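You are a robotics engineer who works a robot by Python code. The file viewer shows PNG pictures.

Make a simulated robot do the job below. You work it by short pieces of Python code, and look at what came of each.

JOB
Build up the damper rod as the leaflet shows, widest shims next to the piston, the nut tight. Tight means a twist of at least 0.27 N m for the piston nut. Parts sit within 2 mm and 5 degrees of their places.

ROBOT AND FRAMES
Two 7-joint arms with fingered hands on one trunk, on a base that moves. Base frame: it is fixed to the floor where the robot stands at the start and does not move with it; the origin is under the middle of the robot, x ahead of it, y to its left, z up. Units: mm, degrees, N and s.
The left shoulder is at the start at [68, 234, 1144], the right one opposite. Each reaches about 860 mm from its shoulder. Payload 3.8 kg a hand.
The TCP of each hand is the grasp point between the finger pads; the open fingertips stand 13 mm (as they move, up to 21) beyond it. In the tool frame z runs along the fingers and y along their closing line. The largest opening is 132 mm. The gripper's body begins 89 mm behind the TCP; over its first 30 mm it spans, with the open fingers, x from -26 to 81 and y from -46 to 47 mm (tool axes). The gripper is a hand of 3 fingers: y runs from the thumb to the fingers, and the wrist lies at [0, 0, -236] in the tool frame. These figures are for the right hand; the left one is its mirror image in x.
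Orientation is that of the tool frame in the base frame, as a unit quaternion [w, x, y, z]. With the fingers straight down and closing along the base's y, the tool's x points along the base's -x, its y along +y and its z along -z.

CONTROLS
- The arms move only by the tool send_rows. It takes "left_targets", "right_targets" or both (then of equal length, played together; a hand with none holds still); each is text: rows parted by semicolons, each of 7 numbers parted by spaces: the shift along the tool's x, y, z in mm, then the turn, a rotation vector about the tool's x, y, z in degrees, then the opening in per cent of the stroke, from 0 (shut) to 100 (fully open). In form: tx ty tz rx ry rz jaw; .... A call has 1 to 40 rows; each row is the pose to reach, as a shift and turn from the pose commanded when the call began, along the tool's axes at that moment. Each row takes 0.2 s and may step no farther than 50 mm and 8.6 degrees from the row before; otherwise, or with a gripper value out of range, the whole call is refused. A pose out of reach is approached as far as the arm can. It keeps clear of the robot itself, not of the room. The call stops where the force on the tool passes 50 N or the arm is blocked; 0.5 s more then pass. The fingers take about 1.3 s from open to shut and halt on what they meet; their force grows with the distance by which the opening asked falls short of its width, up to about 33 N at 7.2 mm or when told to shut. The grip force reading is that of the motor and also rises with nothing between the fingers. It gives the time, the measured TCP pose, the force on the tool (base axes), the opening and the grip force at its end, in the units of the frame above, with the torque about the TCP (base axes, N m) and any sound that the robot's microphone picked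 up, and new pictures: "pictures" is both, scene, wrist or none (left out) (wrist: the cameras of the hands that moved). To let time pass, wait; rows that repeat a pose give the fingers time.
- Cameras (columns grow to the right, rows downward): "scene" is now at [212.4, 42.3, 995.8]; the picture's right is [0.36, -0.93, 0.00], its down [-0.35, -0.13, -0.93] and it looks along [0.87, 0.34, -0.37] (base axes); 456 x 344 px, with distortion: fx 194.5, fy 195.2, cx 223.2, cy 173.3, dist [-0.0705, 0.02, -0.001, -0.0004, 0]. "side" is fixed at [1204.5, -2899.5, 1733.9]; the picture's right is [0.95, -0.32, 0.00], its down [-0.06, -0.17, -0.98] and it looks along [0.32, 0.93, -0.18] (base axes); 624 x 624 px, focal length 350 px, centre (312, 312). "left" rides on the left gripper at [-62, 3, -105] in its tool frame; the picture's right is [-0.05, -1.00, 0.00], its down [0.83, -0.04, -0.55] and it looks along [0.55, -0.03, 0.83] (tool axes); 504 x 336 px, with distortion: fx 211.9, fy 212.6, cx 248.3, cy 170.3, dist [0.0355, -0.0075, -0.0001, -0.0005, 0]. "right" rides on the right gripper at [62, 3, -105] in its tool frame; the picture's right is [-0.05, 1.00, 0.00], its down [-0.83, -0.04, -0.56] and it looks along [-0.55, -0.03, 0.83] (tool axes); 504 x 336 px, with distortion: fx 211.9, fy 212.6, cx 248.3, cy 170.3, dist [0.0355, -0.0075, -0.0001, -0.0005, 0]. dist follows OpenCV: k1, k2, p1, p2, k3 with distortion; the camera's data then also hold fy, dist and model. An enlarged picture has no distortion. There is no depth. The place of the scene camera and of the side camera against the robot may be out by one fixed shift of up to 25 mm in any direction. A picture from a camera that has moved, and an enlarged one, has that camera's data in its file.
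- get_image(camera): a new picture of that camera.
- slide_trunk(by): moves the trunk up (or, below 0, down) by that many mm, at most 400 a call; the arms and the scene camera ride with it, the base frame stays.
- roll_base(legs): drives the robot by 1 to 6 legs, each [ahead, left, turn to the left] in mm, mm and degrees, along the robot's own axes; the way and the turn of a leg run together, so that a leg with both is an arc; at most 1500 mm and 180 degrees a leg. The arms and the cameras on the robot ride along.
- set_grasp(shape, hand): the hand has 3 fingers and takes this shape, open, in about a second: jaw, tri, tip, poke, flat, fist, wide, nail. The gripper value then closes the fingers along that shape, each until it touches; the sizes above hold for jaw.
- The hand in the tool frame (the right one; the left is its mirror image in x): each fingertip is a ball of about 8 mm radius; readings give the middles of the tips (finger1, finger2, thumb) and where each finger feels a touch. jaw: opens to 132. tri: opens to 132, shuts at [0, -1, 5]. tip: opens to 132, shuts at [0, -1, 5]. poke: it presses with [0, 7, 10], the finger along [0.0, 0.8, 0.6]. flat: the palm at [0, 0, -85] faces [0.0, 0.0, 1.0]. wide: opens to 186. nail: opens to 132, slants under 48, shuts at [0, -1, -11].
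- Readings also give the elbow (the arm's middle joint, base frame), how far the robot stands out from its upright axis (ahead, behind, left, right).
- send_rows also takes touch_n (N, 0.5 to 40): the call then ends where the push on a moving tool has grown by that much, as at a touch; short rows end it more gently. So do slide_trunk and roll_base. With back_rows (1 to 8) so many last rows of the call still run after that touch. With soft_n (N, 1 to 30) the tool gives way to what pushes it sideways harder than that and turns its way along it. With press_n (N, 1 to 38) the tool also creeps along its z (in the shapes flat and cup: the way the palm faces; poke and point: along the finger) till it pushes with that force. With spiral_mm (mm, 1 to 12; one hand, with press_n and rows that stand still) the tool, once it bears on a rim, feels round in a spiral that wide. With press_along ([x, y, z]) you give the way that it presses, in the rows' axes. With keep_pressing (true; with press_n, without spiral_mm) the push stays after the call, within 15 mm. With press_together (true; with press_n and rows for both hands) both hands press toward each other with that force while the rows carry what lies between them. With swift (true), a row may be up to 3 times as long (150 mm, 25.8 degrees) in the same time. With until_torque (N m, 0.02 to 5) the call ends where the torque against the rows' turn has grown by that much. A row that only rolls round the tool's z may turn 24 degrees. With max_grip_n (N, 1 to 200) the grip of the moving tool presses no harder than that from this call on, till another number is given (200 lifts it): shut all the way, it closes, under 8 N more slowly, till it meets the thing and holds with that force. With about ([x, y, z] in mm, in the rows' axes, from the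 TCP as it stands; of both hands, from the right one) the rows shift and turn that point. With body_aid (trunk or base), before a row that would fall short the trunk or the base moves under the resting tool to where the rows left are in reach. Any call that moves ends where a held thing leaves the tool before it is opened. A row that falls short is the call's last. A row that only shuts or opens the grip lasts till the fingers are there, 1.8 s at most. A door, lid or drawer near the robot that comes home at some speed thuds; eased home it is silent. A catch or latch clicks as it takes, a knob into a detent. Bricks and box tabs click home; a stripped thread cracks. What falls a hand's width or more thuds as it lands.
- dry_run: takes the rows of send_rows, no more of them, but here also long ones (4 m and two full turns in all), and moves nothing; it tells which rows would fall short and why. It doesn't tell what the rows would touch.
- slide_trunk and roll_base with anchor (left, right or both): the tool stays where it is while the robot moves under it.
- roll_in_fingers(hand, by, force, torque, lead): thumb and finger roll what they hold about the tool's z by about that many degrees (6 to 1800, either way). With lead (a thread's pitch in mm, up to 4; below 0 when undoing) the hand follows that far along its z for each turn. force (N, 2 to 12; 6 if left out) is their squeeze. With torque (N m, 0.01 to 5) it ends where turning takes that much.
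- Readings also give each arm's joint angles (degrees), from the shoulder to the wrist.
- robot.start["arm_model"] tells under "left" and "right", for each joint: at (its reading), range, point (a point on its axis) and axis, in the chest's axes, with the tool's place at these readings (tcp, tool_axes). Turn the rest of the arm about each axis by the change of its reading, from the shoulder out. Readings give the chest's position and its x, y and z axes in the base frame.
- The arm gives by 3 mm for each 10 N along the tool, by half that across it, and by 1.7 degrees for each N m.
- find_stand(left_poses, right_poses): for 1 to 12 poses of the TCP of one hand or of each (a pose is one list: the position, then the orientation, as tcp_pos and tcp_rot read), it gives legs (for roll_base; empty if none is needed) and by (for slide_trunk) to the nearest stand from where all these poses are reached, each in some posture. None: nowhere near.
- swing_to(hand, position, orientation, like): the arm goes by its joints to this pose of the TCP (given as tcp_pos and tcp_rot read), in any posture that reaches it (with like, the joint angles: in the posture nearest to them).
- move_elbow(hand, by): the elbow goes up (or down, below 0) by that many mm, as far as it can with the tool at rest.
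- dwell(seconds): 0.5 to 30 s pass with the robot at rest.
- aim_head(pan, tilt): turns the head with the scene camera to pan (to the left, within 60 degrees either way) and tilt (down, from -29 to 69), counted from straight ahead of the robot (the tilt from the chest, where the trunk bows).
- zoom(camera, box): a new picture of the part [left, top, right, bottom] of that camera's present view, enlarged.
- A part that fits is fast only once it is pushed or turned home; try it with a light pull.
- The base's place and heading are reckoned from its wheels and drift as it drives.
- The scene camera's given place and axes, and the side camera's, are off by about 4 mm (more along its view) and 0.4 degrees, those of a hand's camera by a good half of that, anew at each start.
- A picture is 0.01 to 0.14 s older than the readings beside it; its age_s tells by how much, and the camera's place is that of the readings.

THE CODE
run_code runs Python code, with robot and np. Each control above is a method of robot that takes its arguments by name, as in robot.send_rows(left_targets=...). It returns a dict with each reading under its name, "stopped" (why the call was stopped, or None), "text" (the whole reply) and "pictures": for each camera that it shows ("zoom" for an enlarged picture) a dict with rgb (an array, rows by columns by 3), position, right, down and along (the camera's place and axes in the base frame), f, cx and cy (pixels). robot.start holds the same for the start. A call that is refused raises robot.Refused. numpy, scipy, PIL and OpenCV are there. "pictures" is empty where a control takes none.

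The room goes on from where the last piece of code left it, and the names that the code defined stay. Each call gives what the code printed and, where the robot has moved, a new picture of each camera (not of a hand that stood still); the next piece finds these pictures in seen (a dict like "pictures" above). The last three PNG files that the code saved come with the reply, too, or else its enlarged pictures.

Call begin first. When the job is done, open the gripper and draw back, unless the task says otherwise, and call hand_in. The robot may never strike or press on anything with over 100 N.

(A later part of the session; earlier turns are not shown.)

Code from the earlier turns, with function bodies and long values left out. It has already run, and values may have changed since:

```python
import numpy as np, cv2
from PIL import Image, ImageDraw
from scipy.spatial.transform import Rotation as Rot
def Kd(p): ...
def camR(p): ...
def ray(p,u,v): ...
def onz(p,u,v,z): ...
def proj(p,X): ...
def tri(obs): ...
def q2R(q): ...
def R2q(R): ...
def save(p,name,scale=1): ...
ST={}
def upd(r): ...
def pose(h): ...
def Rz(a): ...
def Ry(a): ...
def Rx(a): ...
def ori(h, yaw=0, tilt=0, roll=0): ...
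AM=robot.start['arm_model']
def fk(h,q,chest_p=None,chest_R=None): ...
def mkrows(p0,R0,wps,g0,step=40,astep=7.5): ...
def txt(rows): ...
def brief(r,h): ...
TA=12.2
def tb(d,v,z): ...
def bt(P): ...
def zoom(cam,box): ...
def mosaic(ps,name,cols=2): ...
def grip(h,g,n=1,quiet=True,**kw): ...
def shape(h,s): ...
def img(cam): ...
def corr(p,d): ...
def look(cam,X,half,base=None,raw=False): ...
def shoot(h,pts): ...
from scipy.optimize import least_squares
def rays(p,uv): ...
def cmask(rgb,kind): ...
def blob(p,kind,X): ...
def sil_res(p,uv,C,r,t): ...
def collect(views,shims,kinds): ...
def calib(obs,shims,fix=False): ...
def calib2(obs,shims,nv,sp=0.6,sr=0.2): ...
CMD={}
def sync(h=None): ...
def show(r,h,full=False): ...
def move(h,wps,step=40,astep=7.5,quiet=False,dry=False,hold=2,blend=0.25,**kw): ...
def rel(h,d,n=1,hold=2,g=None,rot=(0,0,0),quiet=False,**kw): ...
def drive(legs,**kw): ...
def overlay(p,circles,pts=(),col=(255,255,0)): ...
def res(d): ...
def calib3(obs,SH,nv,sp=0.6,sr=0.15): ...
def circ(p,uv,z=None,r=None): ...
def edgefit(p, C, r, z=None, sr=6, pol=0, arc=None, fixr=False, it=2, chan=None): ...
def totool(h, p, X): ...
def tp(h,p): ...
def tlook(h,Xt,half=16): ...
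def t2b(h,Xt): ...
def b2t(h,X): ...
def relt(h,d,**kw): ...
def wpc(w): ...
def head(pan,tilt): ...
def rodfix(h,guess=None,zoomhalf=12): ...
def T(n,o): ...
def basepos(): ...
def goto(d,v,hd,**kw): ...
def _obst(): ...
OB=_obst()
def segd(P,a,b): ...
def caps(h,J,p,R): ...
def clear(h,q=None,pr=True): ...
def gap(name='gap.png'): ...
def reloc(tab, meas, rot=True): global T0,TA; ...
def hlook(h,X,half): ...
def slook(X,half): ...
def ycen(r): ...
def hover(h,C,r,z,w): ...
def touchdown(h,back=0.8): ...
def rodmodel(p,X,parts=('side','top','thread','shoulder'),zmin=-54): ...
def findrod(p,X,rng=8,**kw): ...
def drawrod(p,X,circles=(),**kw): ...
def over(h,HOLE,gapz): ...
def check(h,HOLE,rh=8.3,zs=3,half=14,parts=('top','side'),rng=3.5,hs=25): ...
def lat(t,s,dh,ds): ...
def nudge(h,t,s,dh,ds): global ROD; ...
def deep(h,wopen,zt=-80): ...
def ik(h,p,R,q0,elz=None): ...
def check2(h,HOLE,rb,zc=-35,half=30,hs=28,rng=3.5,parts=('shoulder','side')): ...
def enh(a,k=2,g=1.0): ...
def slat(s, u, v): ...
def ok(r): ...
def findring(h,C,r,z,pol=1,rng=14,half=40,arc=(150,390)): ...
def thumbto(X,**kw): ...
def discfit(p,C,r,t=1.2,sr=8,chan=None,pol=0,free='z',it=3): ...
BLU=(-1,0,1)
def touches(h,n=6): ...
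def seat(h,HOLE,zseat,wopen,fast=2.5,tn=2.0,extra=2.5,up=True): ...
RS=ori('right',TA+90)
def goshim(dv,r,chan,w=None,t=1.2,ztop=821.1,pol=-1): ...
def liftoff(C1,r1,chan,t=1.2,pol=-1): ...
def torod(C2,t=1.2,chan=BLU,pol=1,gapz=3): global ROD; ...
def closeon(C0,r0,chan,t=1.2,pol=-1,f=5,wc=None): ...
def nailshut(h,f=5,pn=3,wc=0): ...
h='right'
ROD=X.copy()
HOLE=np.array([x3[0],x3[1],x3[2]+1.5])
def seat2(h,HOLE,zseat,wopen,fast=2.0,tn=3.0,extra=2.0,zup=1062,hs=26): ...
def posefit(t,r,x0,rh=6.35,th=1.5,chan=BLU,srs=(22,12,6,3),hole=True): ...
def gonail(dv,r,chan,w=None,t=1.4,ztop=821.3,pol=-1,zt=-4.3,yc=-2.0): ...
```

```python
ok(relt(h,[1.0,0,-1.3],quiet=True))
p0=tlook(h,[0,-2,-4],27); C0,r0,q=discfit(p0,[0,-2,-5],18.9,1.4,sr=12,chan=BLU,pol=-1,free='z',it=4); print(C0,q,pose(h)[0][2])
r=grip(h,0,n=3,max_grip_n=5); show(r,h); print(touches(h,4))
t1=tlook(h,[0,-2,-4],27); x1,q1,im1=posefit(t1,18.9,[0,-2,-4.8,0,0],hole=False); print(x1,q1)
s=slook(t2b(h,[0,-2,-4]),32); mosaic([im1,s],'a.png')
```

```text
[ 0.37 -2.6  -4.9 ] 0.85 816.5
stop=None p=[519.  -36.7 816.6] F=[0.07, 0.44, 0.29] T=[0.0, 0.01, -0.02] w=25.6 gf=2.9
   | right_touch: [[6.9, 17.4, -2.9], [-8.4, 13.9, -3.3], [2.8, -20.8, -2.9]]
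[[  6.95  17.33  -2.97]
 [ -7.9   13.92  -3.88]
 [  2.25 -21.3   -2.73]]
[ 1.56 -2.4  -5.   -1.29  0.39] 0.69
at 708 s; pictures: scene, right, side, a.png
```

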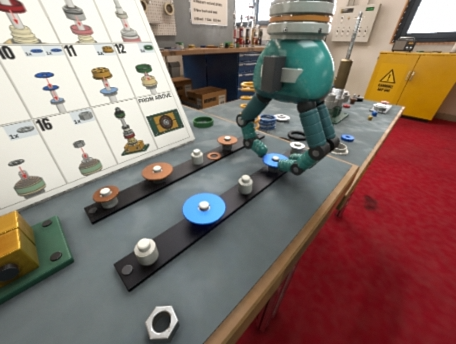

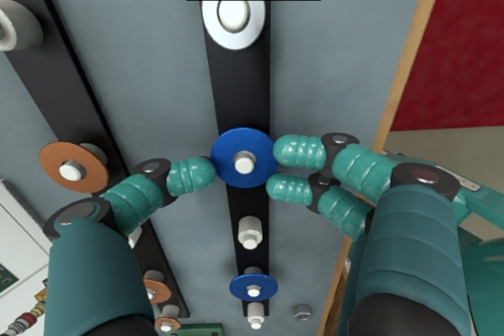

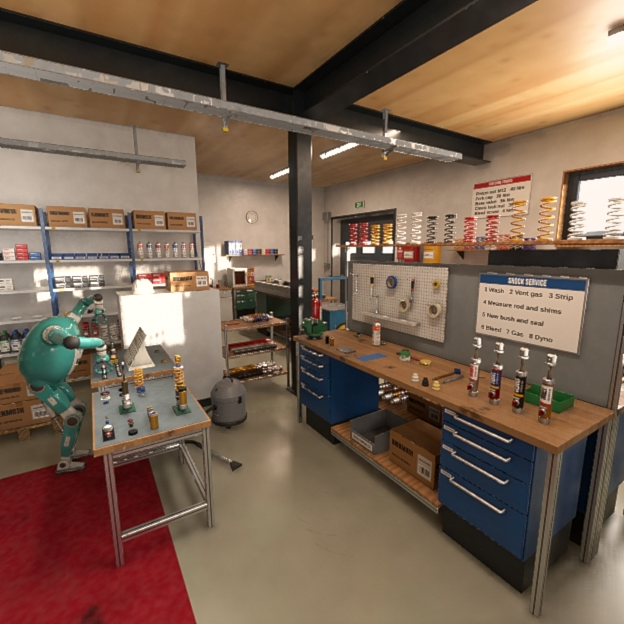

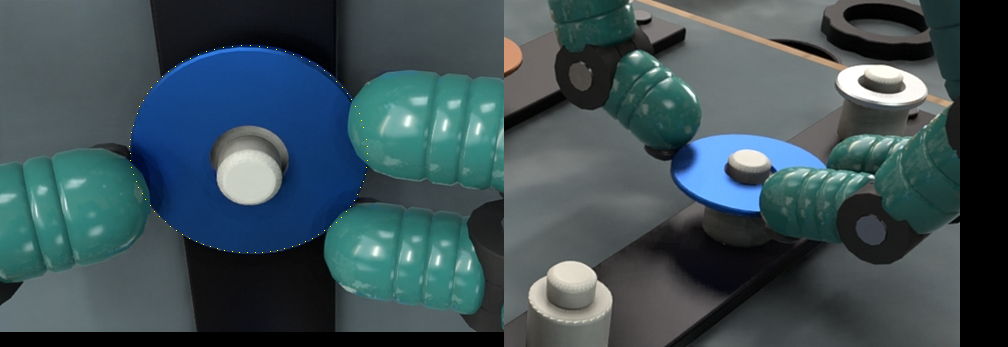

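```python
ok(rel(h,[0,0,2],n=2,quiet=True))
for k in range(2):
    t1=tlook(h,[0,-2,-4],27); x1,q1,im1=posefit(t1,18.9,x1,hole=False); print(x1,q1,ST['time'])
    robot.dwell(seconds=4); print(touches(h,3).ravel(),ST['right_grip_width'],ST['right_finger_force'])
t1=tlook(h,[0,-2,-4],27); x1,q1,im1=posefit(t1,18.9,x1,hole=False); print(x1,q1)
s=slook(t2b(h,[0,-2,-4]),32); mosaic([im1,s],'a.png')
```

```text
[ 1.4  -2.68 -4.39 -1.73 -0.75] 0.71 708.6
[  7.07  16.33  -3.03  -8.13  14.4   -4.17   2.07 -21.37  -3.23] 24.8 4.8
[ 1.51 -2.58 -4.8  -0.81  0.09] 0.7 714.1
[  7.9   16.07  -4.37  -7.93  13.77  -3.33   2.03 -21.03  -3.03] 24.8 4.6
[ 1.27 -2.32 -4.69 -0.73  2.11] 0.68
at 720 s; pictures: scene, side, a.png
```

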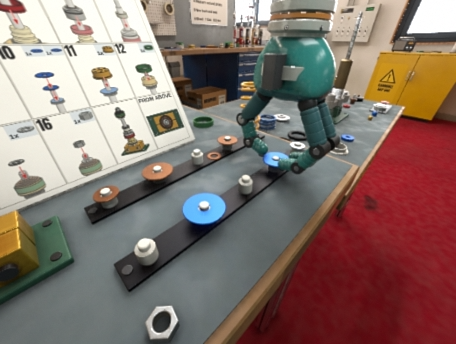

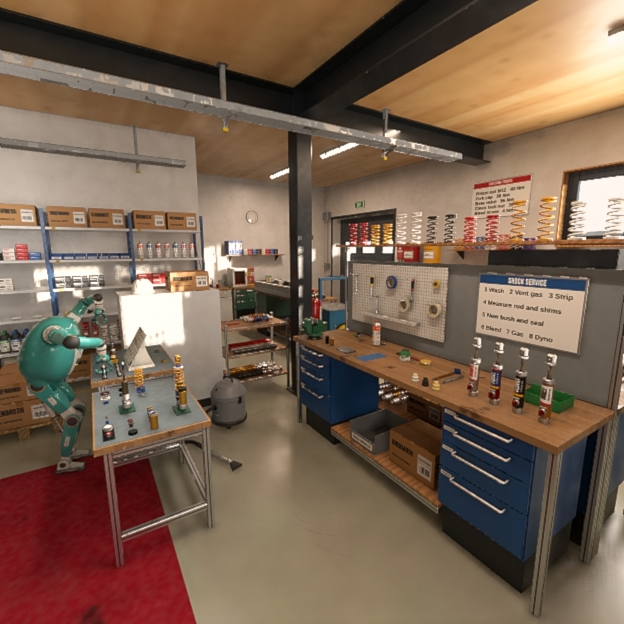

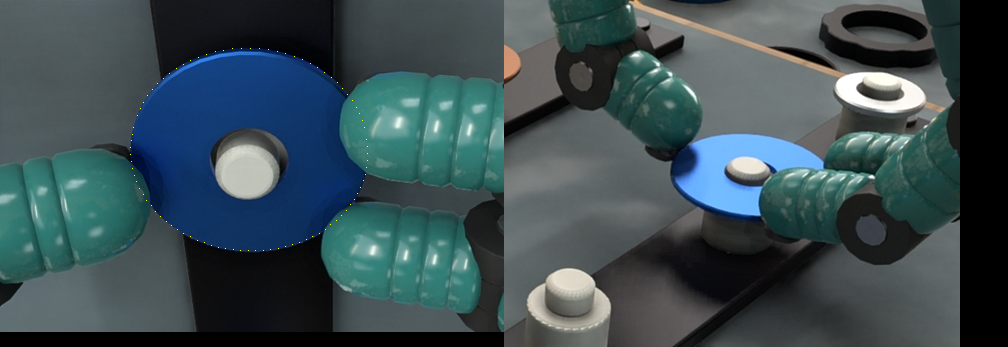

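```python
def torodn(x,r,chan,gapz=1.5,th=1.5):
    global ROD
    h='right'; ok(rel(h,[0,0,16],n=6,quiet=True,hold=0))
    head(8,8); Rg=ori('right',TA+100); p=bt(CMD[h][0])
    ok(move(h,[(tb(p[0],min(p[1],290),900),None,None),(tb(160,320,1055),Rg,None),(ROD-Rg@np.array([30,-1,20.]),None,None)],step=20,quiet=True))
    t1=hlook(h,ROD-[0,0,15],18); X,sc=findrod(t1,ROD,rng=5,parts=('top','side','thread')); print('rod',bt(X),sc); assert sc>0.5; ROD=X.copy()
    t2=tlook(h,[0,-2,-4],r+8); x3,q3,im3=posefit(t2,r,x,chan=chan,th=th); print('part',x3,q3); assert q3>0.5
    HOLE=np.array([x3[0],x3[1],x3[2]+th]); ok(over(h,HOLE,gapz))
    t_,s_,X=check(h,HOLE,rh=6.35,parts=('top',),hs=22); return HOLE,t_,s_,X
HOLE,t_,s_,X=torodn(x1,18.9,BLU)
```

```text
rod [ 172.94  417.46 1028.  ] 0.75
part [ 1.2  -2.32 -4.55 -0.88  2.22] 0.85
rod-hole (tool) [ 0.66 -0.08  1.5 ] 0.6
at 731 s; pictures: scene, right, side, a.png
```

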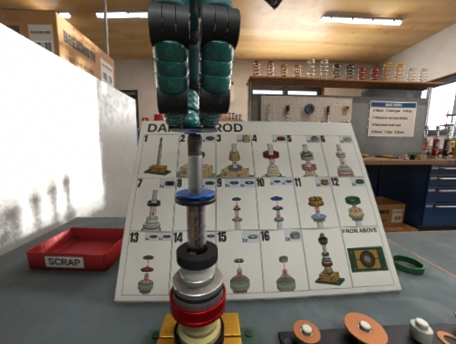

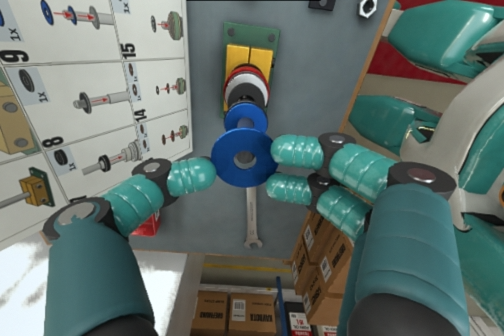

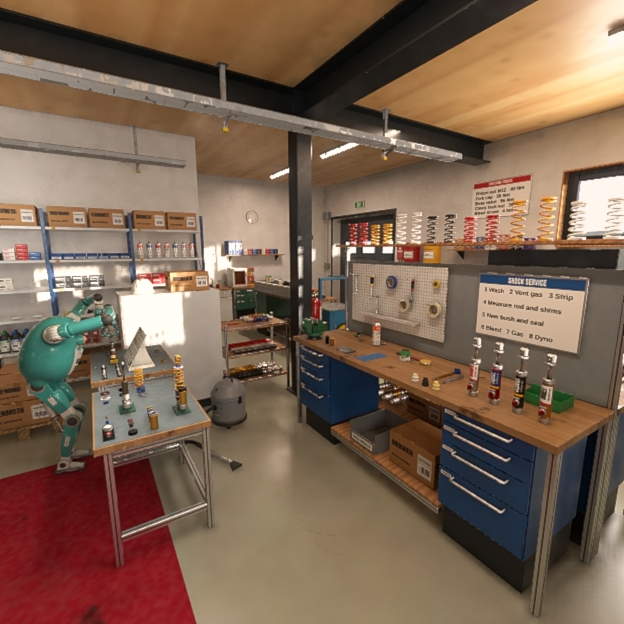

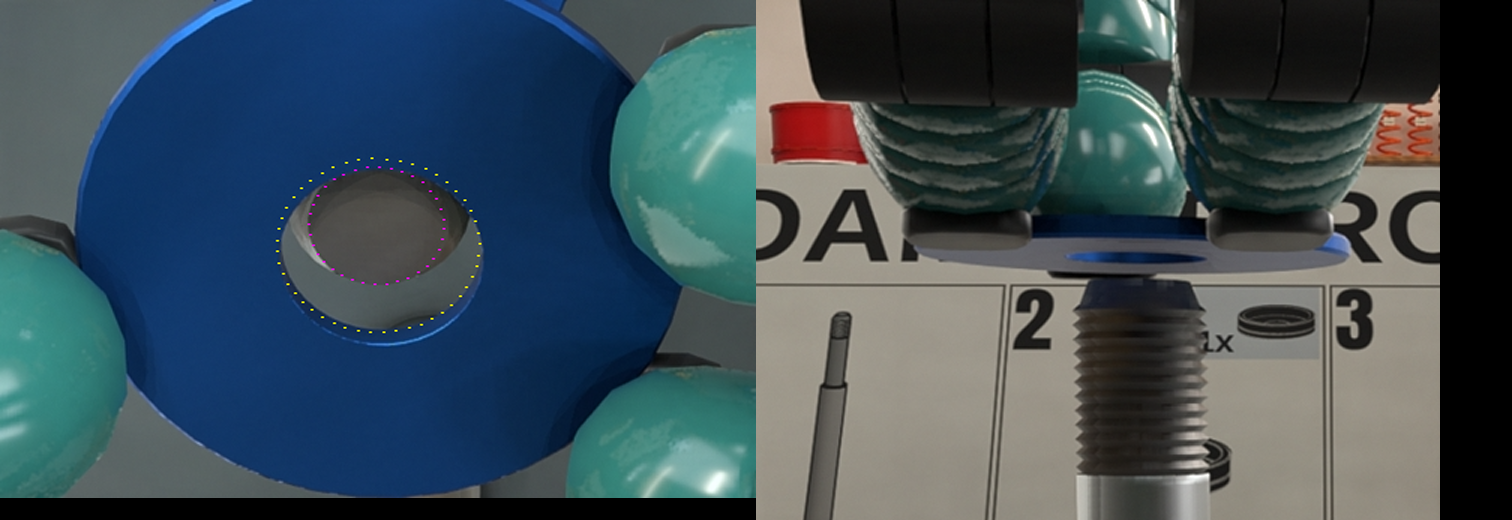

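```python
def thread(h,HOLE,depth=10):
    for k in range(3):
        dz=t2b(h,HOLE)[2]-(1028-depth)
        if dz<1: return True
        r=rel(h,[0,0,-dz],n=int(dz/0.8)+1,touch_n=3,hold=0,quiet=True)
        if r['stopped']:
            r=upd(robot.dwell(seconds=0.6)); F=np.array(ST[h+'_mean force']); print('stop at',round(t2b(h,HOLE)[2],1),F)
            if abs(F[2])>1.5 or np.linalg.norm(F)>3: return False
    return True
nudge(h,t_,s_,-0.15,0.4)
if thread(h,HOLE):
    t2=tlook(h,[0,-2,-4],27); x3,q3,im3=posefit(t2,18.9,[HOLE[0],HOLE[1],-4.5,0,0],hole=False); print(x3,q3)
    assert q3>0.5 and abs(x3[3])<6 and abs(x3[4])<6
    print(seat2(h,HOLE,979,40))
```

```text
[ 1.3  -2.25 -4.8  -1.23  2.2 ] 0.77
stop=Y:stopped in row 7 (right hand): the force on the tool changed by as much as was asked; the commanded pose now l p=[527.2 285.4 975.7] F=[-0.1, 0.2, 0.0] T=[-0.01, 0.0, 0.0] w=23.8 gf=4.5
   | right_touch: [[9.0, 15.4, -3.5], [-9.3, 13.1, -4.2], [0.5, -20.5, -4.0]]
bottom at 978.7454828830384
stop=None p=[527.2 285.3 975.5] F=[-0.15, 0.07, -0.17] T=[0.02, -0.02, -0.01] w=39.3 gf=0.1
True
at 746 s; pictures: scene, right, side, a.png
```

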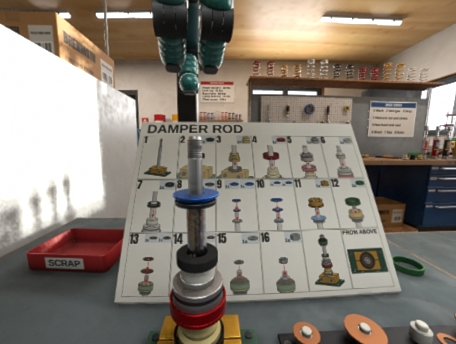

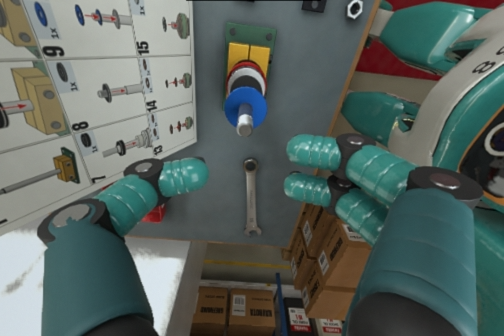

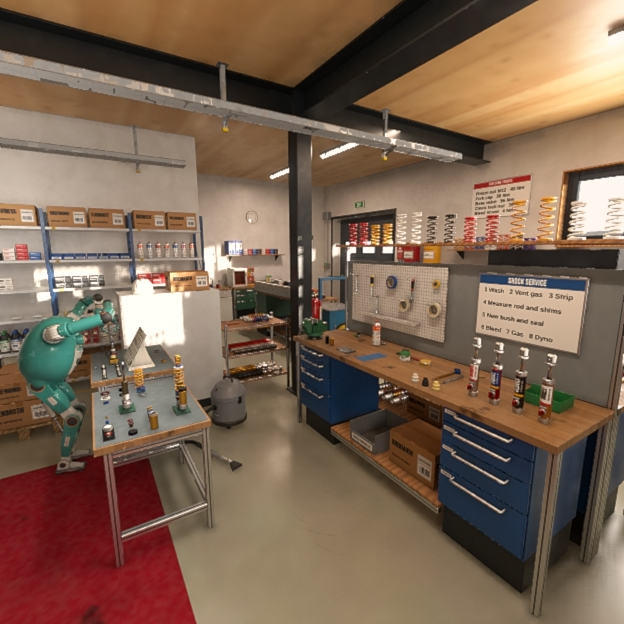

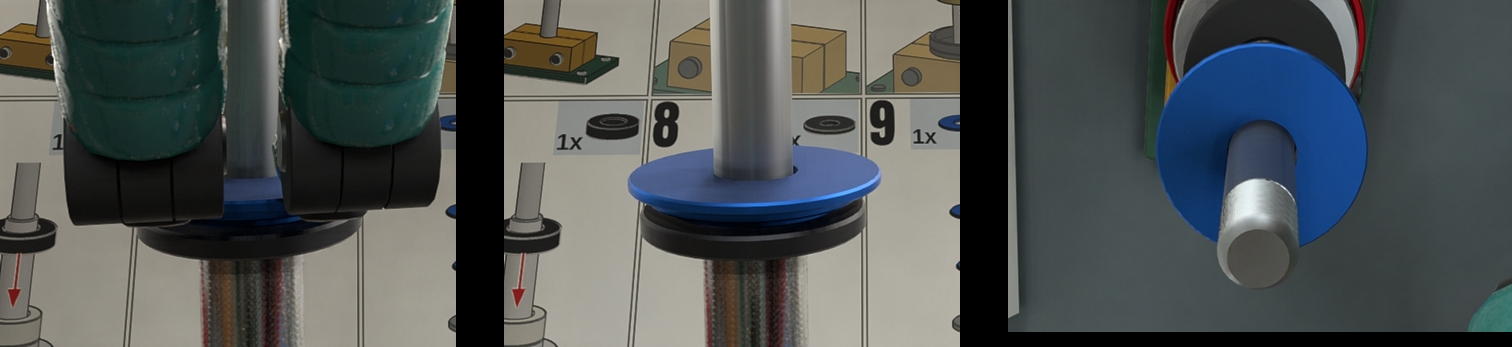

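```python
def fine(r,chan,t=1.4,want=(-0.5,-2.0,-5.0),pol=-1):
    h='right'
    for k in range(3):
        p0=tlook(h,[0,-2,-4],r+8); C0,r0,q=discfit(p0,[0,-2,-5],r,t,sr=16,chan=chan,pol=pol,free='z',it=4)
        zm=np.mean([np.array(robot.dwell(seconds=0.5)[h+'_tcp_pos'])[2]]); print('fine',C0,q,'z meas',zm); assert q>0.5
        d=C0-np.array(want)
        if abs(d[2])<0.6 and abs(d[0])<0.7 and abs(d[1])<1.2: break
        assert np.abs(d).max()<4
        ok(relt(h,d,quiet=True))
    return C0
def closen(r,chan,th=1.5,wait=3):
    h='right'; rr=grip(h,0,n=3,max_grip_n=5); show(rr,h); a=touches(h,3); print(a.ravel())
    assert not np.isnan(a).any()
    ok(rel(h,[0,0,2],n=2,quiet=True)); robot.dwell(seconds=wait); print(touches(h,3).ravel(),ST['right_grip_width'],ST['right_finger_force'])
    t1=tlook(h,[0,-2,-4],r+8); x1,q1,im1=posefit(t1,r,[0,-2,-4.6,0,0],hole=False,chan=chan,th=th); print(x1,q1)
    s=slook(t2b(h,[0,-2,-4]),r+14); mosaic([im1,s],'a.png'); return x1,q1
head(-20,38)
C0,r0,p0=gonail((94,237),21.9,BLU,w=46)
C0=fine(21.9,BLU)
x1,q1=closen(21.9,BLU)
```

```text
far [ 92.56 236.73 821.3 ] 21.85 0.93
mid [ 93.48 236.92 821.3 ] 21.65 0.89
at [-0.18 -1.11 -5.  ] 21.6 0.82 z meas 817.4 w 47.3
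fine [-1.01 -1.15 -3.68] 0.85 z meas 817.5
fine [-0.47 -2.05 -4.6 ] 0.88 z meas 816.3
stop=None p=[491.5  93.1 816.6] F=[-0.11, -0.1, 0.7] T=[0.01, 0.02, 0.01] w=33.5 gf=5.0
   | right_touch: [[7.1, 19.9, -3.0], [-7.2, 20.0, -3.3], [0.8, -22.7, -2.8]]
[  6.83  19.97  -3.43  -7.3   19.87  -2.97   1.17 -22.    -3.03]
[  7.47  19.93  -2.83  -7.23  19.93  -2.97   0.93 -22.87  -2.03] 33.2 4.9
[-0.56 -1.66 -3.87 -0.7  -0.33] 0.8
at 763 s; pictures: scene, right, side, a.png
```

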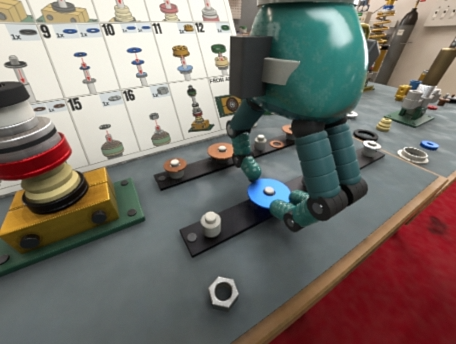

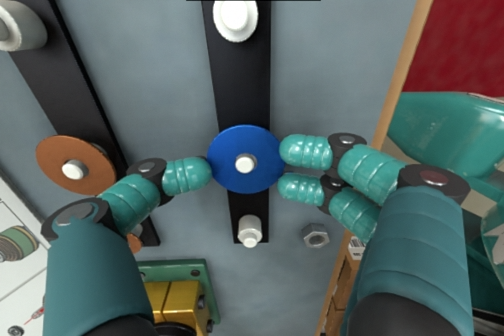

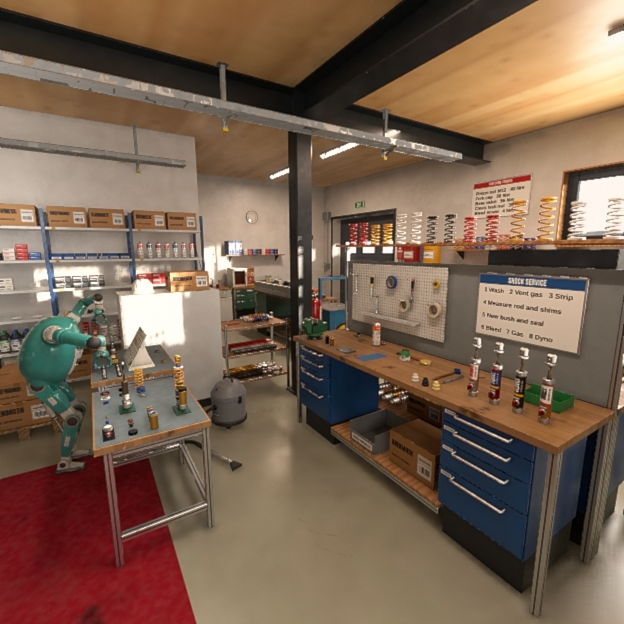

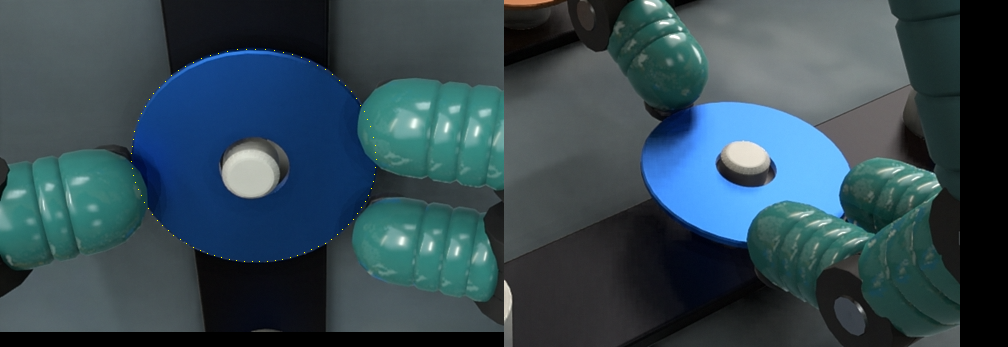

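```python
ok(rel(h,[0,0,-2],n=2,quiet=True)); grip(h,wpc(44),n=2); ok(rel(h,[0,0,-1.1],n=1,quiet=True))
p0=tlook(h,[0,-2,-4],30); print(discfit(p0,[0,-2,-5],21.9,1.4,sr=16,chan=BLU,pol=-1,free='z',it=4))
x1,q1=closen(21.9,BLU)
```

```text
(array([-0.83, -1.73, -6.05]), 21.9, 0.89)
stop=None p=[491.9  91.  815.8] F=[0.11, 0.06, 0.31] T=[0.0, -0.02, 0.0] w=34.2 gf=5.2
   | right_touch: [[8.5, 19.6, -5.0], [-7.8, 20.3, -4.7], [0.4, -22.4, -5.1]]
[  7.93  19.9   -4.83  -8.13  19.93  -5.17   0.23 -22.1   -4.7 ]
[  7.93  19.97  -5.07  -7.97  20.13  -4.9   -0.03 -21.9   -3.63] 33.9 5.2
[-0.87 -1.17 -5.6  -0.29  0.61] 0.74
at 774 s; pictures: scene, side, a.png
```

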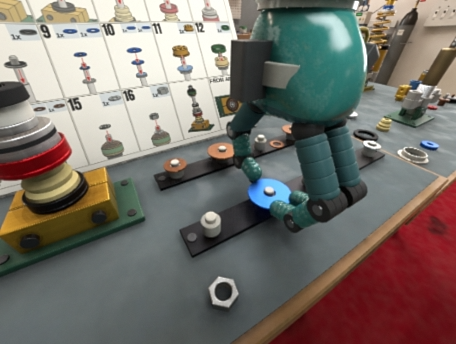

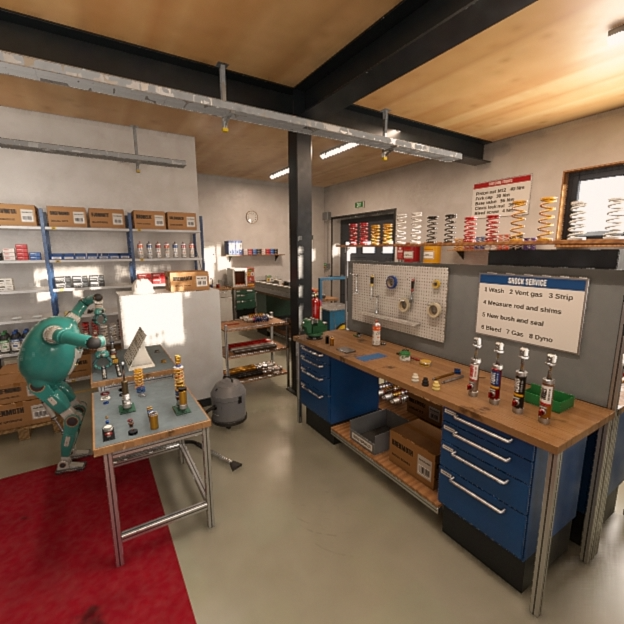

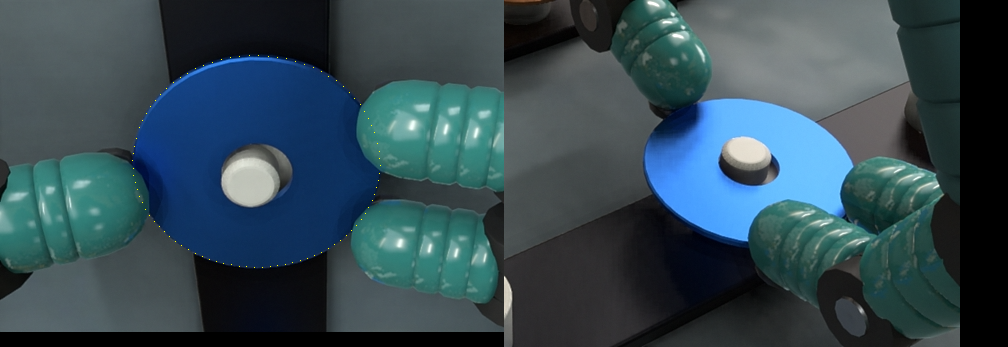

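```python
for k in range(2):
    robot.dwell(seconds=5); print(touches(h,3).ravel(),ST['right_grip_width'],ST['right_finger_force'])
    t1=tlook(h,[0,-2,-4],30); x1,q1,im1=posefit(t1,21.9,x1,hole=False); print(x1,q1)
save(im1,'a.png')
```

```text
[  8.1   19.77  -3.97  -7.83  20.    -3.7   -0.13 -21.73  -5.1 ] 33.3 4.8
[-0.86 -0.83 -5.65  0.76  1.82] 0.71
[  8.1   20.03  -3.9   -8.27  19.83  -3.9    0.13 -22.43  -5.1 ] 33.6 5.3
[-0.86 -1.01 -5.59  0.49  1.7 ] 0.76
at 787 s; pictures: scene, side, a.png
```

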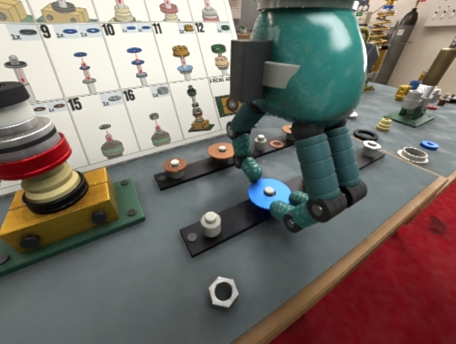

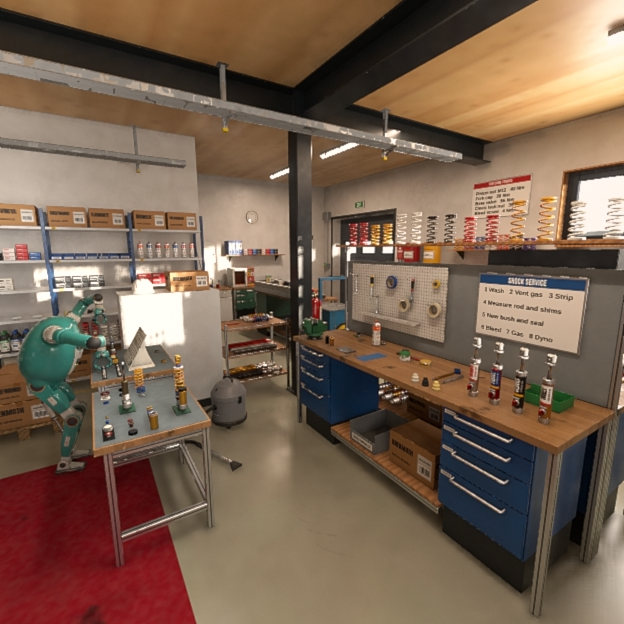

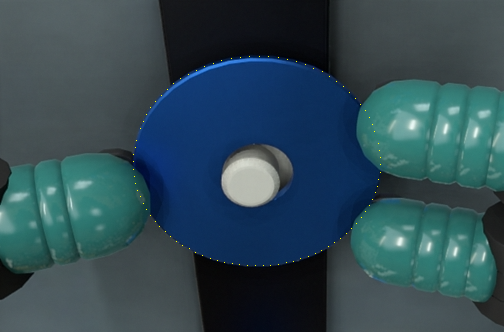

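```python
HOLE,t_,s_,X=torodn(x1,21.9,BLU)
```

```text
rod [ 173.44  416.16 1028.  ] 0.74
part [-0.75 -1.48 -5.62  0.02  1.1 ] 0.86
rod-hole (tool) [0.45 1.27 1.5 ] 0.71
at 797 s; pictures: scene, right, side, a.png
```

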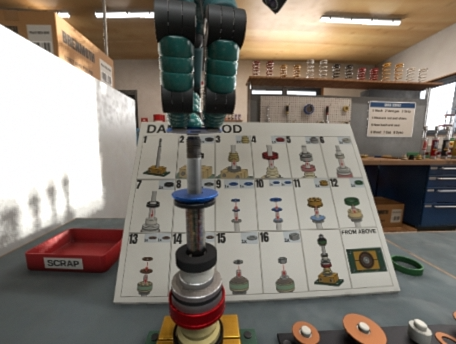

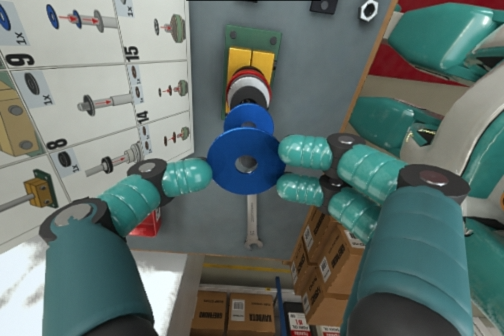

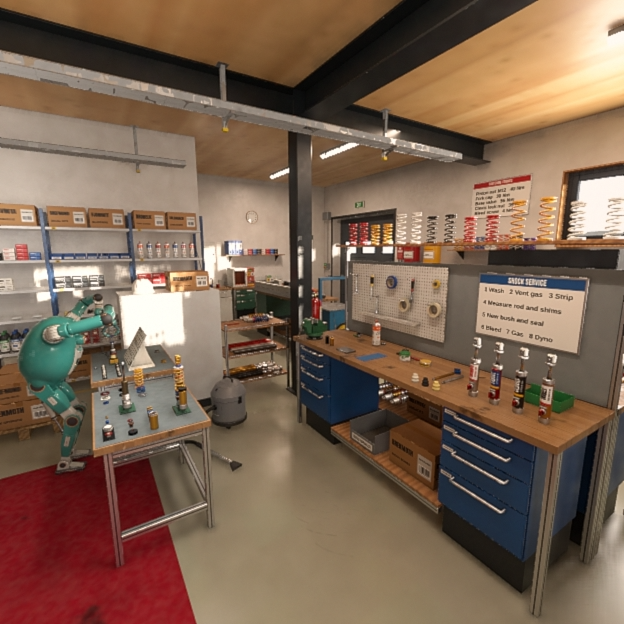

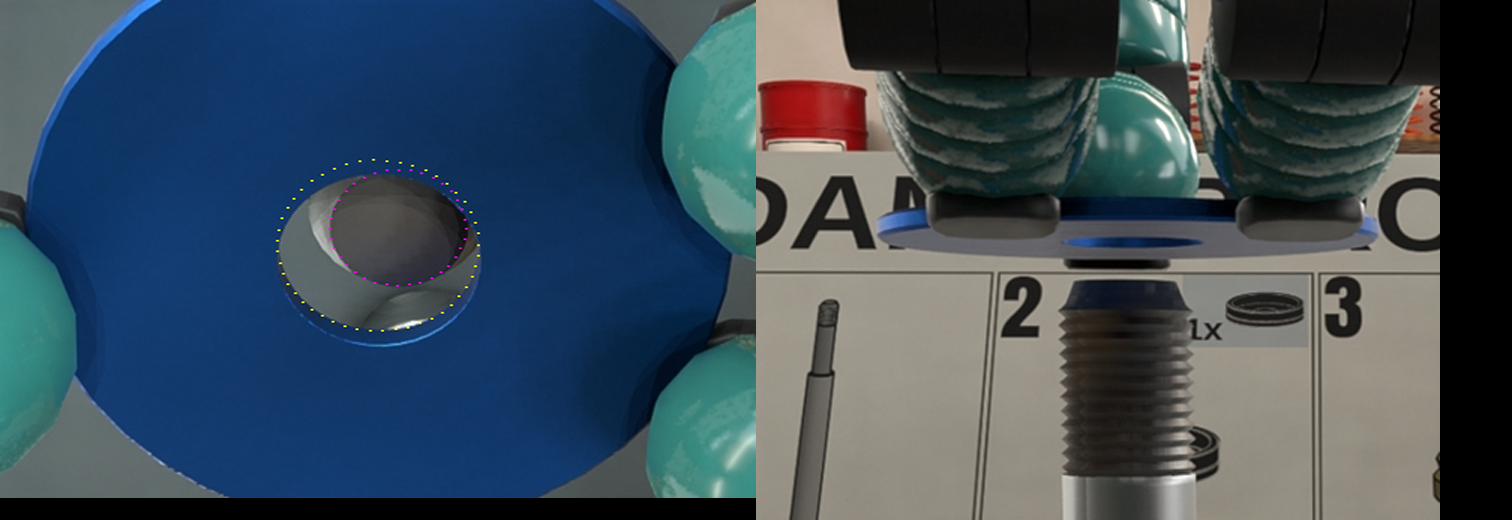

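```python
nudge(h,t_,s_,1.1,-0.5); ok(rel(h,[0,0,-2],n=2,touch_n=3,quiet=True)); t_,s_,X=check(h,HOLE,rh=6.35,parts=('top',),hs=22)
```

```text
rod-hole (tool) [ 1.07 -0.18 -0.5 ] 0.73
at 799 s; pictures: scene, side, a.png
```

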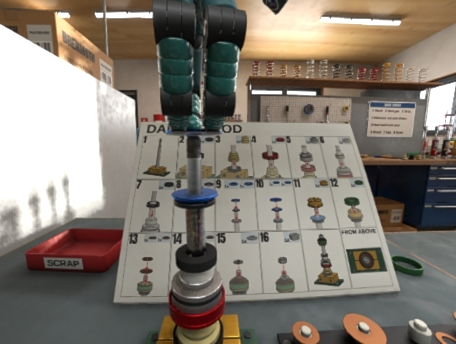

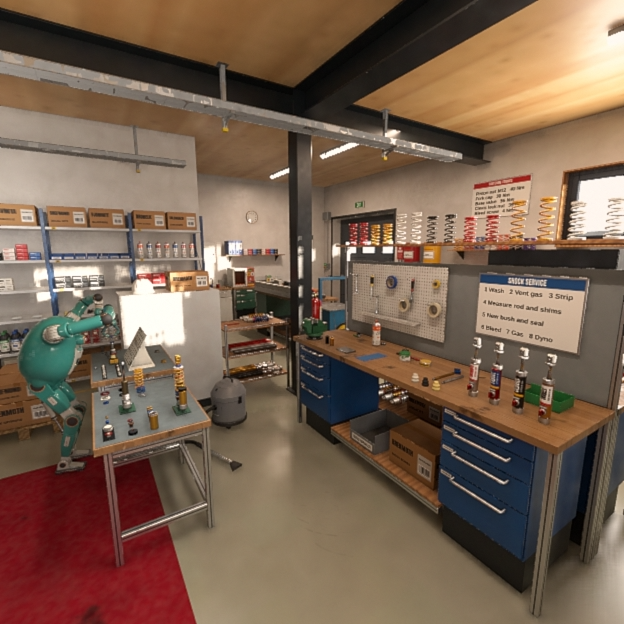

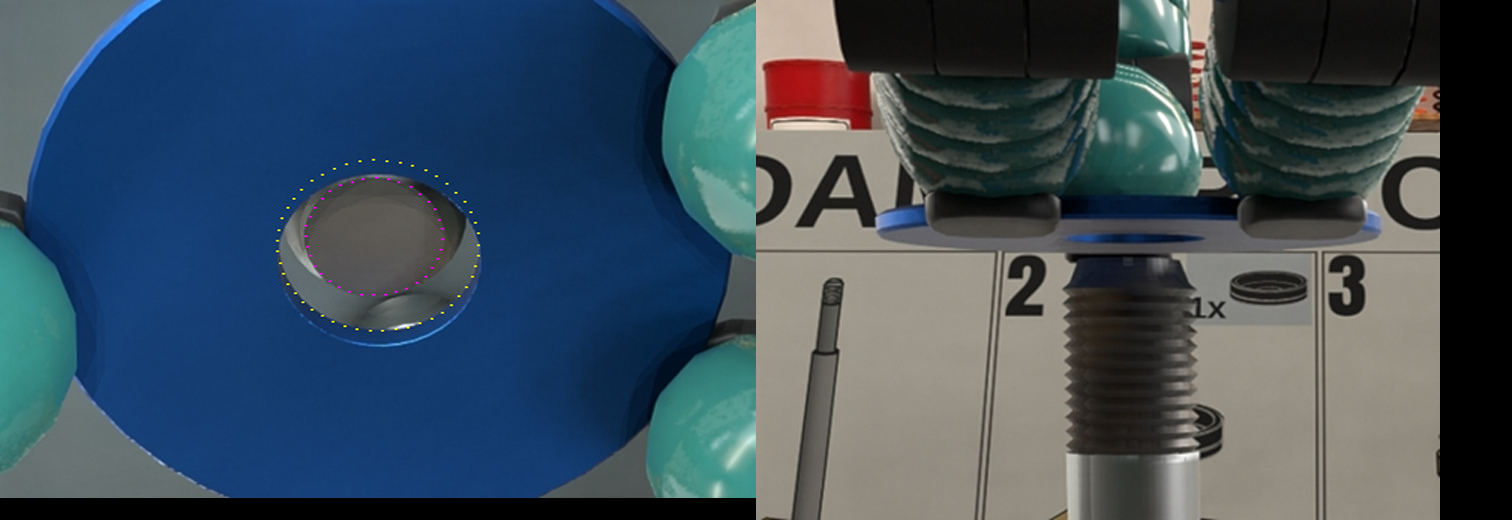

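```python
nudge(h,t_,s_,-0.25,-0.3)
if thread(h,HOLE,11):
    t2=tlook(h,[0,-2,-4],30); x3,q3,im3=posefit(t2,21.9,[HOLE[0],HOLE[1],HOLE[2]-1.5,0,0],hole=False); print(x3,q3)
    assert q3>0.5 and abs(x3[3])<6 and abs(x3[4])<6
    print(seat2(h,HOLE,980,46))
```

```text
[-0.77 -1.45 -5.6  -0.1   0.42] 0.77
stop=Y:stopped in row 8 (right hand): the force on the tool changed by as much as was asked; the commanded pose now l p=[528.3 283.9 977.1] F=[-0.5, -0.3, 0.6] T=[0.01, 0.0, -0.01] w=32.9 gf=5.3
   | right_touch: [[8.2, 21.0, -4.8], [-8.1, 20.1, -4.2], [0.3, -23.1, -3.9]]
bottom at 981.2178039400582
stop=None p=[528.3 283.9 976.9] F=[0.18, 0.14, 0.08] T=[0.0, -0.02, -0.01] w=47.3 gf=0.1
True
at 814 s; pictures: scene, right, side, a.png
```

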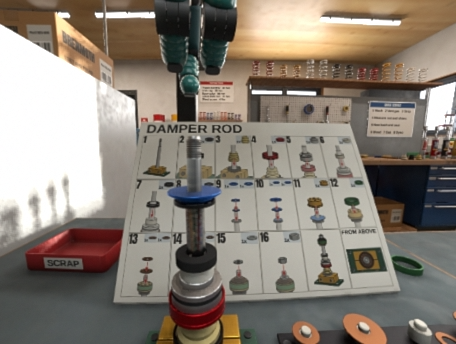

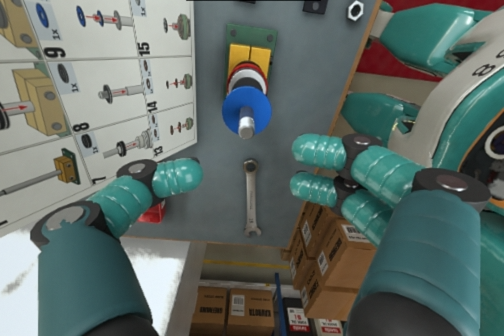

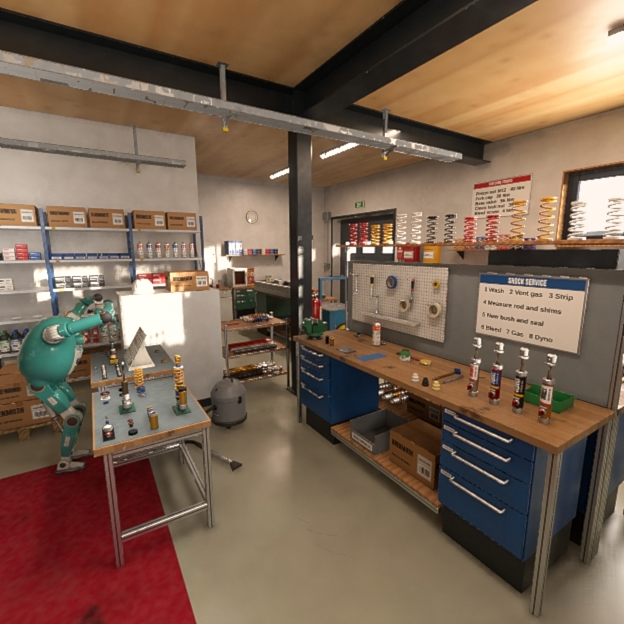

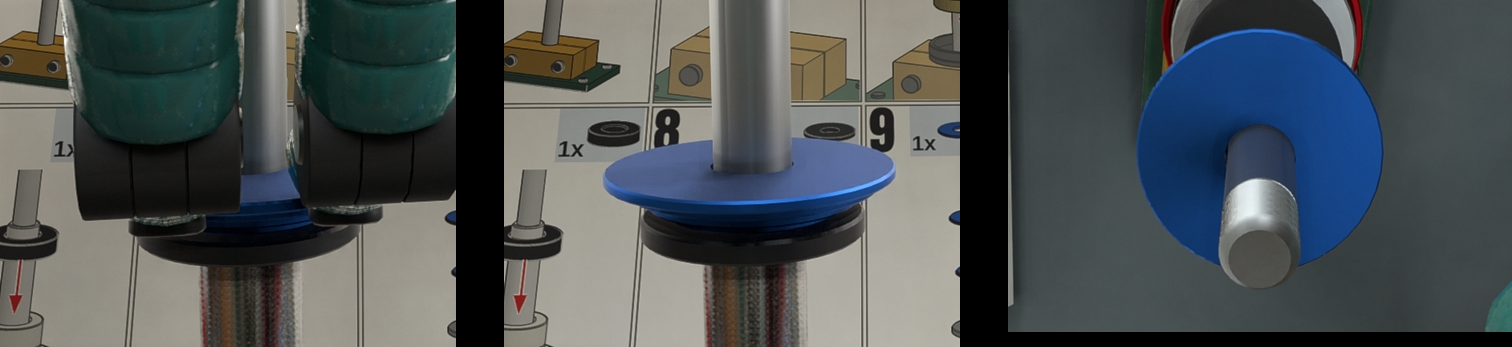

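```python
print(AM['right']); print(ST['chest position'],ST['chest axes'],ST['trunk travel left (down, up)'],basepos(),ST['stands out'])
print(robot.start['chest position'],robot.start['chest axes'],robot.start['trunk travel left (down, up)'])
print(fk('right',ST['right_joint angles'])[2])
head(-8,12); b=img('scene'); save(b,'b.png',2)
```

```text
{'at': [129.98, 47.52, -46.07, 106.96, 128.68, -115.17, 14.23], 'range': [[-66.0, 170.0], [-23.0, 147.0], [-147.0, 147.0], [2.0, 144.0], [-164.0, 164.0], [-115.0, 115.0], [-172.0, 172.0]], 'point': [[20.0, -173.9, 0.0], [35.6, -233.0, 32.0], [99.6, -263.8, 97.7], [243.9, -311.5, 267.1], [227.6, -229.9, 322.1], [156.3, -52.3, 388.0], [174.8, -52.3, 336.2]], 'axis': [[0.0, -0.9553, 0.2955], [0.6425, -0.2264, -0.7321], [0.6614, -0.3186, 0.679], [-0.7312, -0.4754, 0.4891], [-0.3526, 0.8773, 0.3256], [0.9129, 0.2459, 0.3259], [0.3362, 0.0, -0.9418]], 'slides': [False, False, False, False, False, False, False], 'tcp': [235.7, -52.4, 165.4], 'tool_axes': [[-0.9418, -0.0001, -0.3362], [-0.0001, 1.0, 0.0], [0.3362, 0.0, -0.9418]]}
[191.7, 206.4, 1132.6] [[0.9424, 0.0517, -0.3306], [-0.0548, 0.9985, 0.0], [0.3301, 0.0181, 0.9438]] [-429.0, 52.0] (array([-197.02,  419.41]), -9.697071390767363) [446.0, 280.0, 607.0, 311.0]
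[22.3, 0.2, 1132.0] [[0.9418, 0.0, -0.3363], [0.0, 1.0, 0.0], [0.3363, 0.0, 0.9418]] [-427.0, 54.0]
[[ 220.08   33.79 1125.99]
 [ 249.5   -24.49 1148.28]
 [ 343.05  -27.52 1172.8 ]
 [ 560.41   -5.9  1236.71]
 [ 569.74   90.05 1262.31]
 [ 529.99  285.21 1298.41]
 [ 529.91  285.18 1243.41]]
at 815 s; pictures: scene, side, b.png
```

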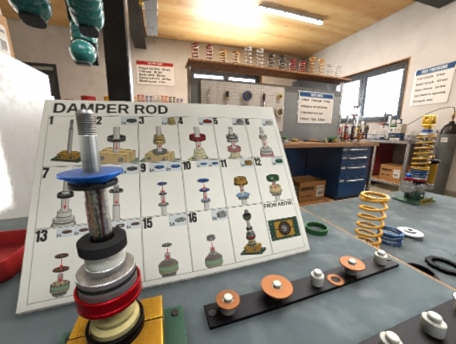

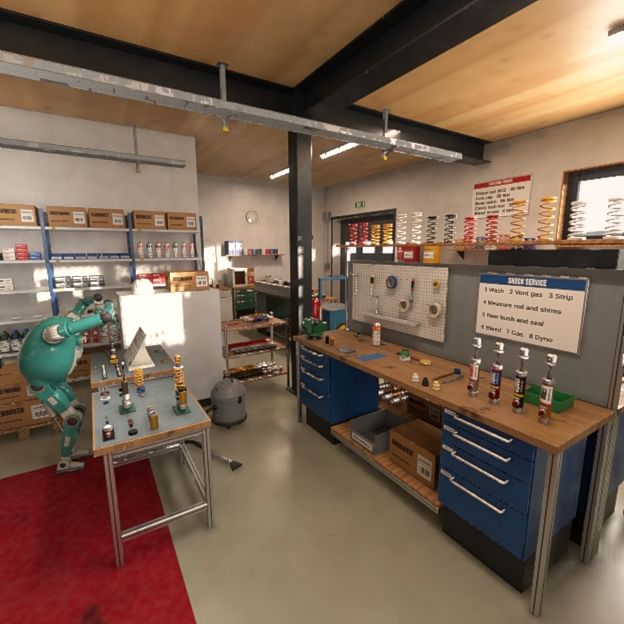

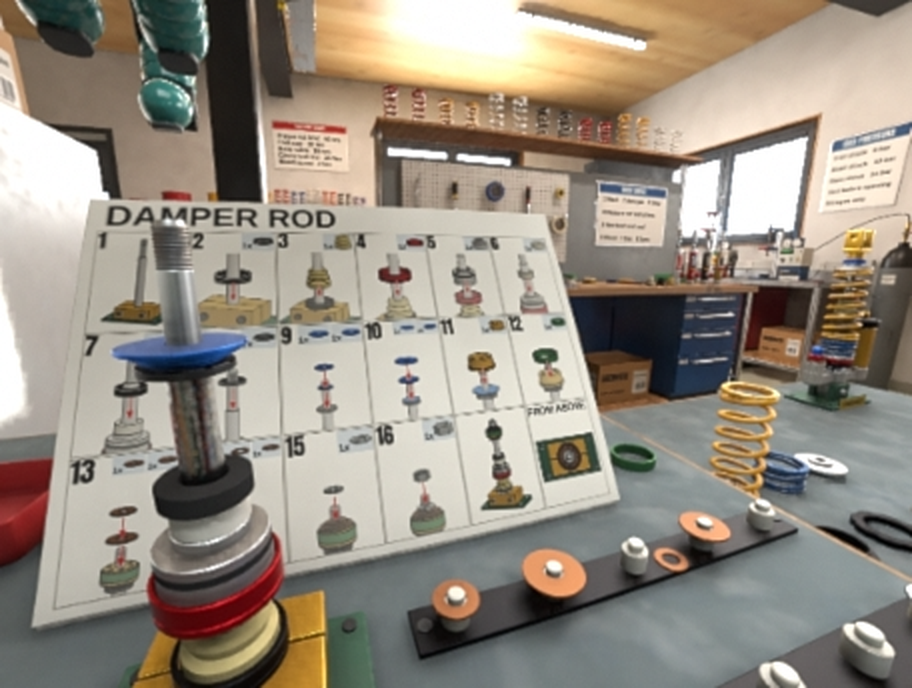

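```python
z=zoom('scene',[222,150,298,210]); save(z,'a.png',2)
cp0=np.array(robot.start['chest position']); cR0=np.array(robot.start['chest axes']).T
def chest_at(d,v,hd):
    Rb=Rz(TA+hd); return tb(d,v,0)+Rb@cp0, Rb@cR0
def ik2(h,p,R,q0,ch,elz=None,w=0.05):
    lo,hi=np.array(AM[h]['range']).T
    def f(q):
        P,Rr,J=fk(h,q,*ch); e=[(P-p),Rot.from_matrix(Rr@R.T).as_rotvec()*200,(q-q0)*0.002]
        if elz is not None: e.append([(J[3][2]-elz)*w])
        return np.concatenate(e)
    s=least_squares(f,np.clip(q0,lo+.1,hi-.1),bounds=(lo,hi),max_nfev=40); return s.x,np.linalg.norm(s.fun[:6])
def clr2(h,q,ch,ob='leaflet'):
    p,R,J=fk(h,q,*ch); return min((round(float(segd(OB[ob],bt(a),bt(b))-r)),n) for n,(a,b,r) in caps(h,J,p,R).items())
import time; t0=time.time(); res=[]
q0=np.array([100,30,-90,50,86,-70,-12.])
for v in (0,80,160,240):
  for hd in (25,45,65):
    ch=chest_at(-165,v,hd)
    for tilt in (0,):
      q,e=ik2('right',tb(525,209,818),ori('right',TA+90,tilt),q0,ch,1300)
      J=fk('right',q,*ch)[2]
      print(v,hd,tilt,round(e,1),clr2('right',q,ch),q.round(0),bt(J[3]).round(0))
print(time.time()-t0)
```

```text
0 25 0 27.5 (-25, 'fore') [ 105.   15. -101.   12.  115.  -74. -138.] [ 254.    6. 1098.]
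0 45 0 0.5 (32, 'fore') [ 118.   45. -147.   52.  154.  -56. -134.] [ 332.   29. 1197.]
0 65 0 0.1 (56, 'fore') [ 123.   82. -147.   77.  131.  -49. -121.] [ 382.   18. 1235.]
80 25 0 2.3 (-4, 'fore') [ 113.   22. -147.   26.  162.  -68. -145.] [ 280.   51. 1135.]
80 45 0 0.2 (46, 'fore') [ 123.   59. -147.   69.  144.  -49. -132.] [ 350.   42. 1231.]
80 65 0 0.1 (57, 'fore') [ 127.   97. -147.   87.  117.  -50. -119.] [ 386.   14. 1233.]
160 25 0 0.5 (24, 'fore') [ 120.   36. -147.   51.  156.  -56. -146.] [ 301.   71. 1198.]
160 45 0 0.1 (51, 'fore') [ 125.   72. -147.   80.  133.  -47. -131.] [ 357.   50. 1244.]
160 65 0 0.3 (56, 'fore') [ -26.  133.  -17.   91.  155.  -36. -147.] [ 354.  112. 1280.]
240 25 0 0.3 (33, 'fore') [ 122.   47. -147.   63.  149.  -51. -148.] [ 308.   90. 1223.]
240 45 0 0.1 (48, 'fore') [ 126.   85. -147.   86.  123.  -48. -133.] [ 350.   57. 1243.]
240 65 0 0.2 (56, 'fore') [  -8.  130.  -41.   96.  157.  -33. -158.] [ 350.  150. 1289.]
2.5244429111480713
at 815 s; pictures: a.png
```

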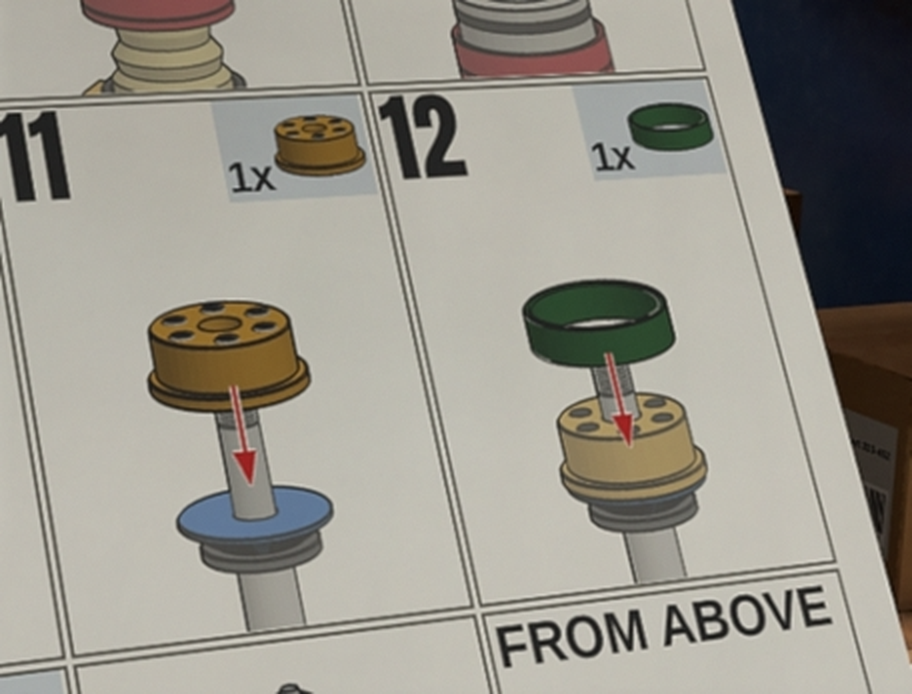

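```python
ok(move(h,[(tb(171,416,1120),None,None),(tb(110,300,1150),ori('right',TA+45),None)],quiet=True))
shape(h,'jaw'); print(bt(pose('left')[0]))
r=goto(-205,200,45); head(-20,25); g=gap('a.png')
```

```text
[ 108.43  660.21 1090.7 ]
base [-198.96  203.49    0.  ] hd 42.8 stop None [399.0, 280.0, 607.0, 420.0]
at 825 s; pictures: scene, right, left, side, a.png
```

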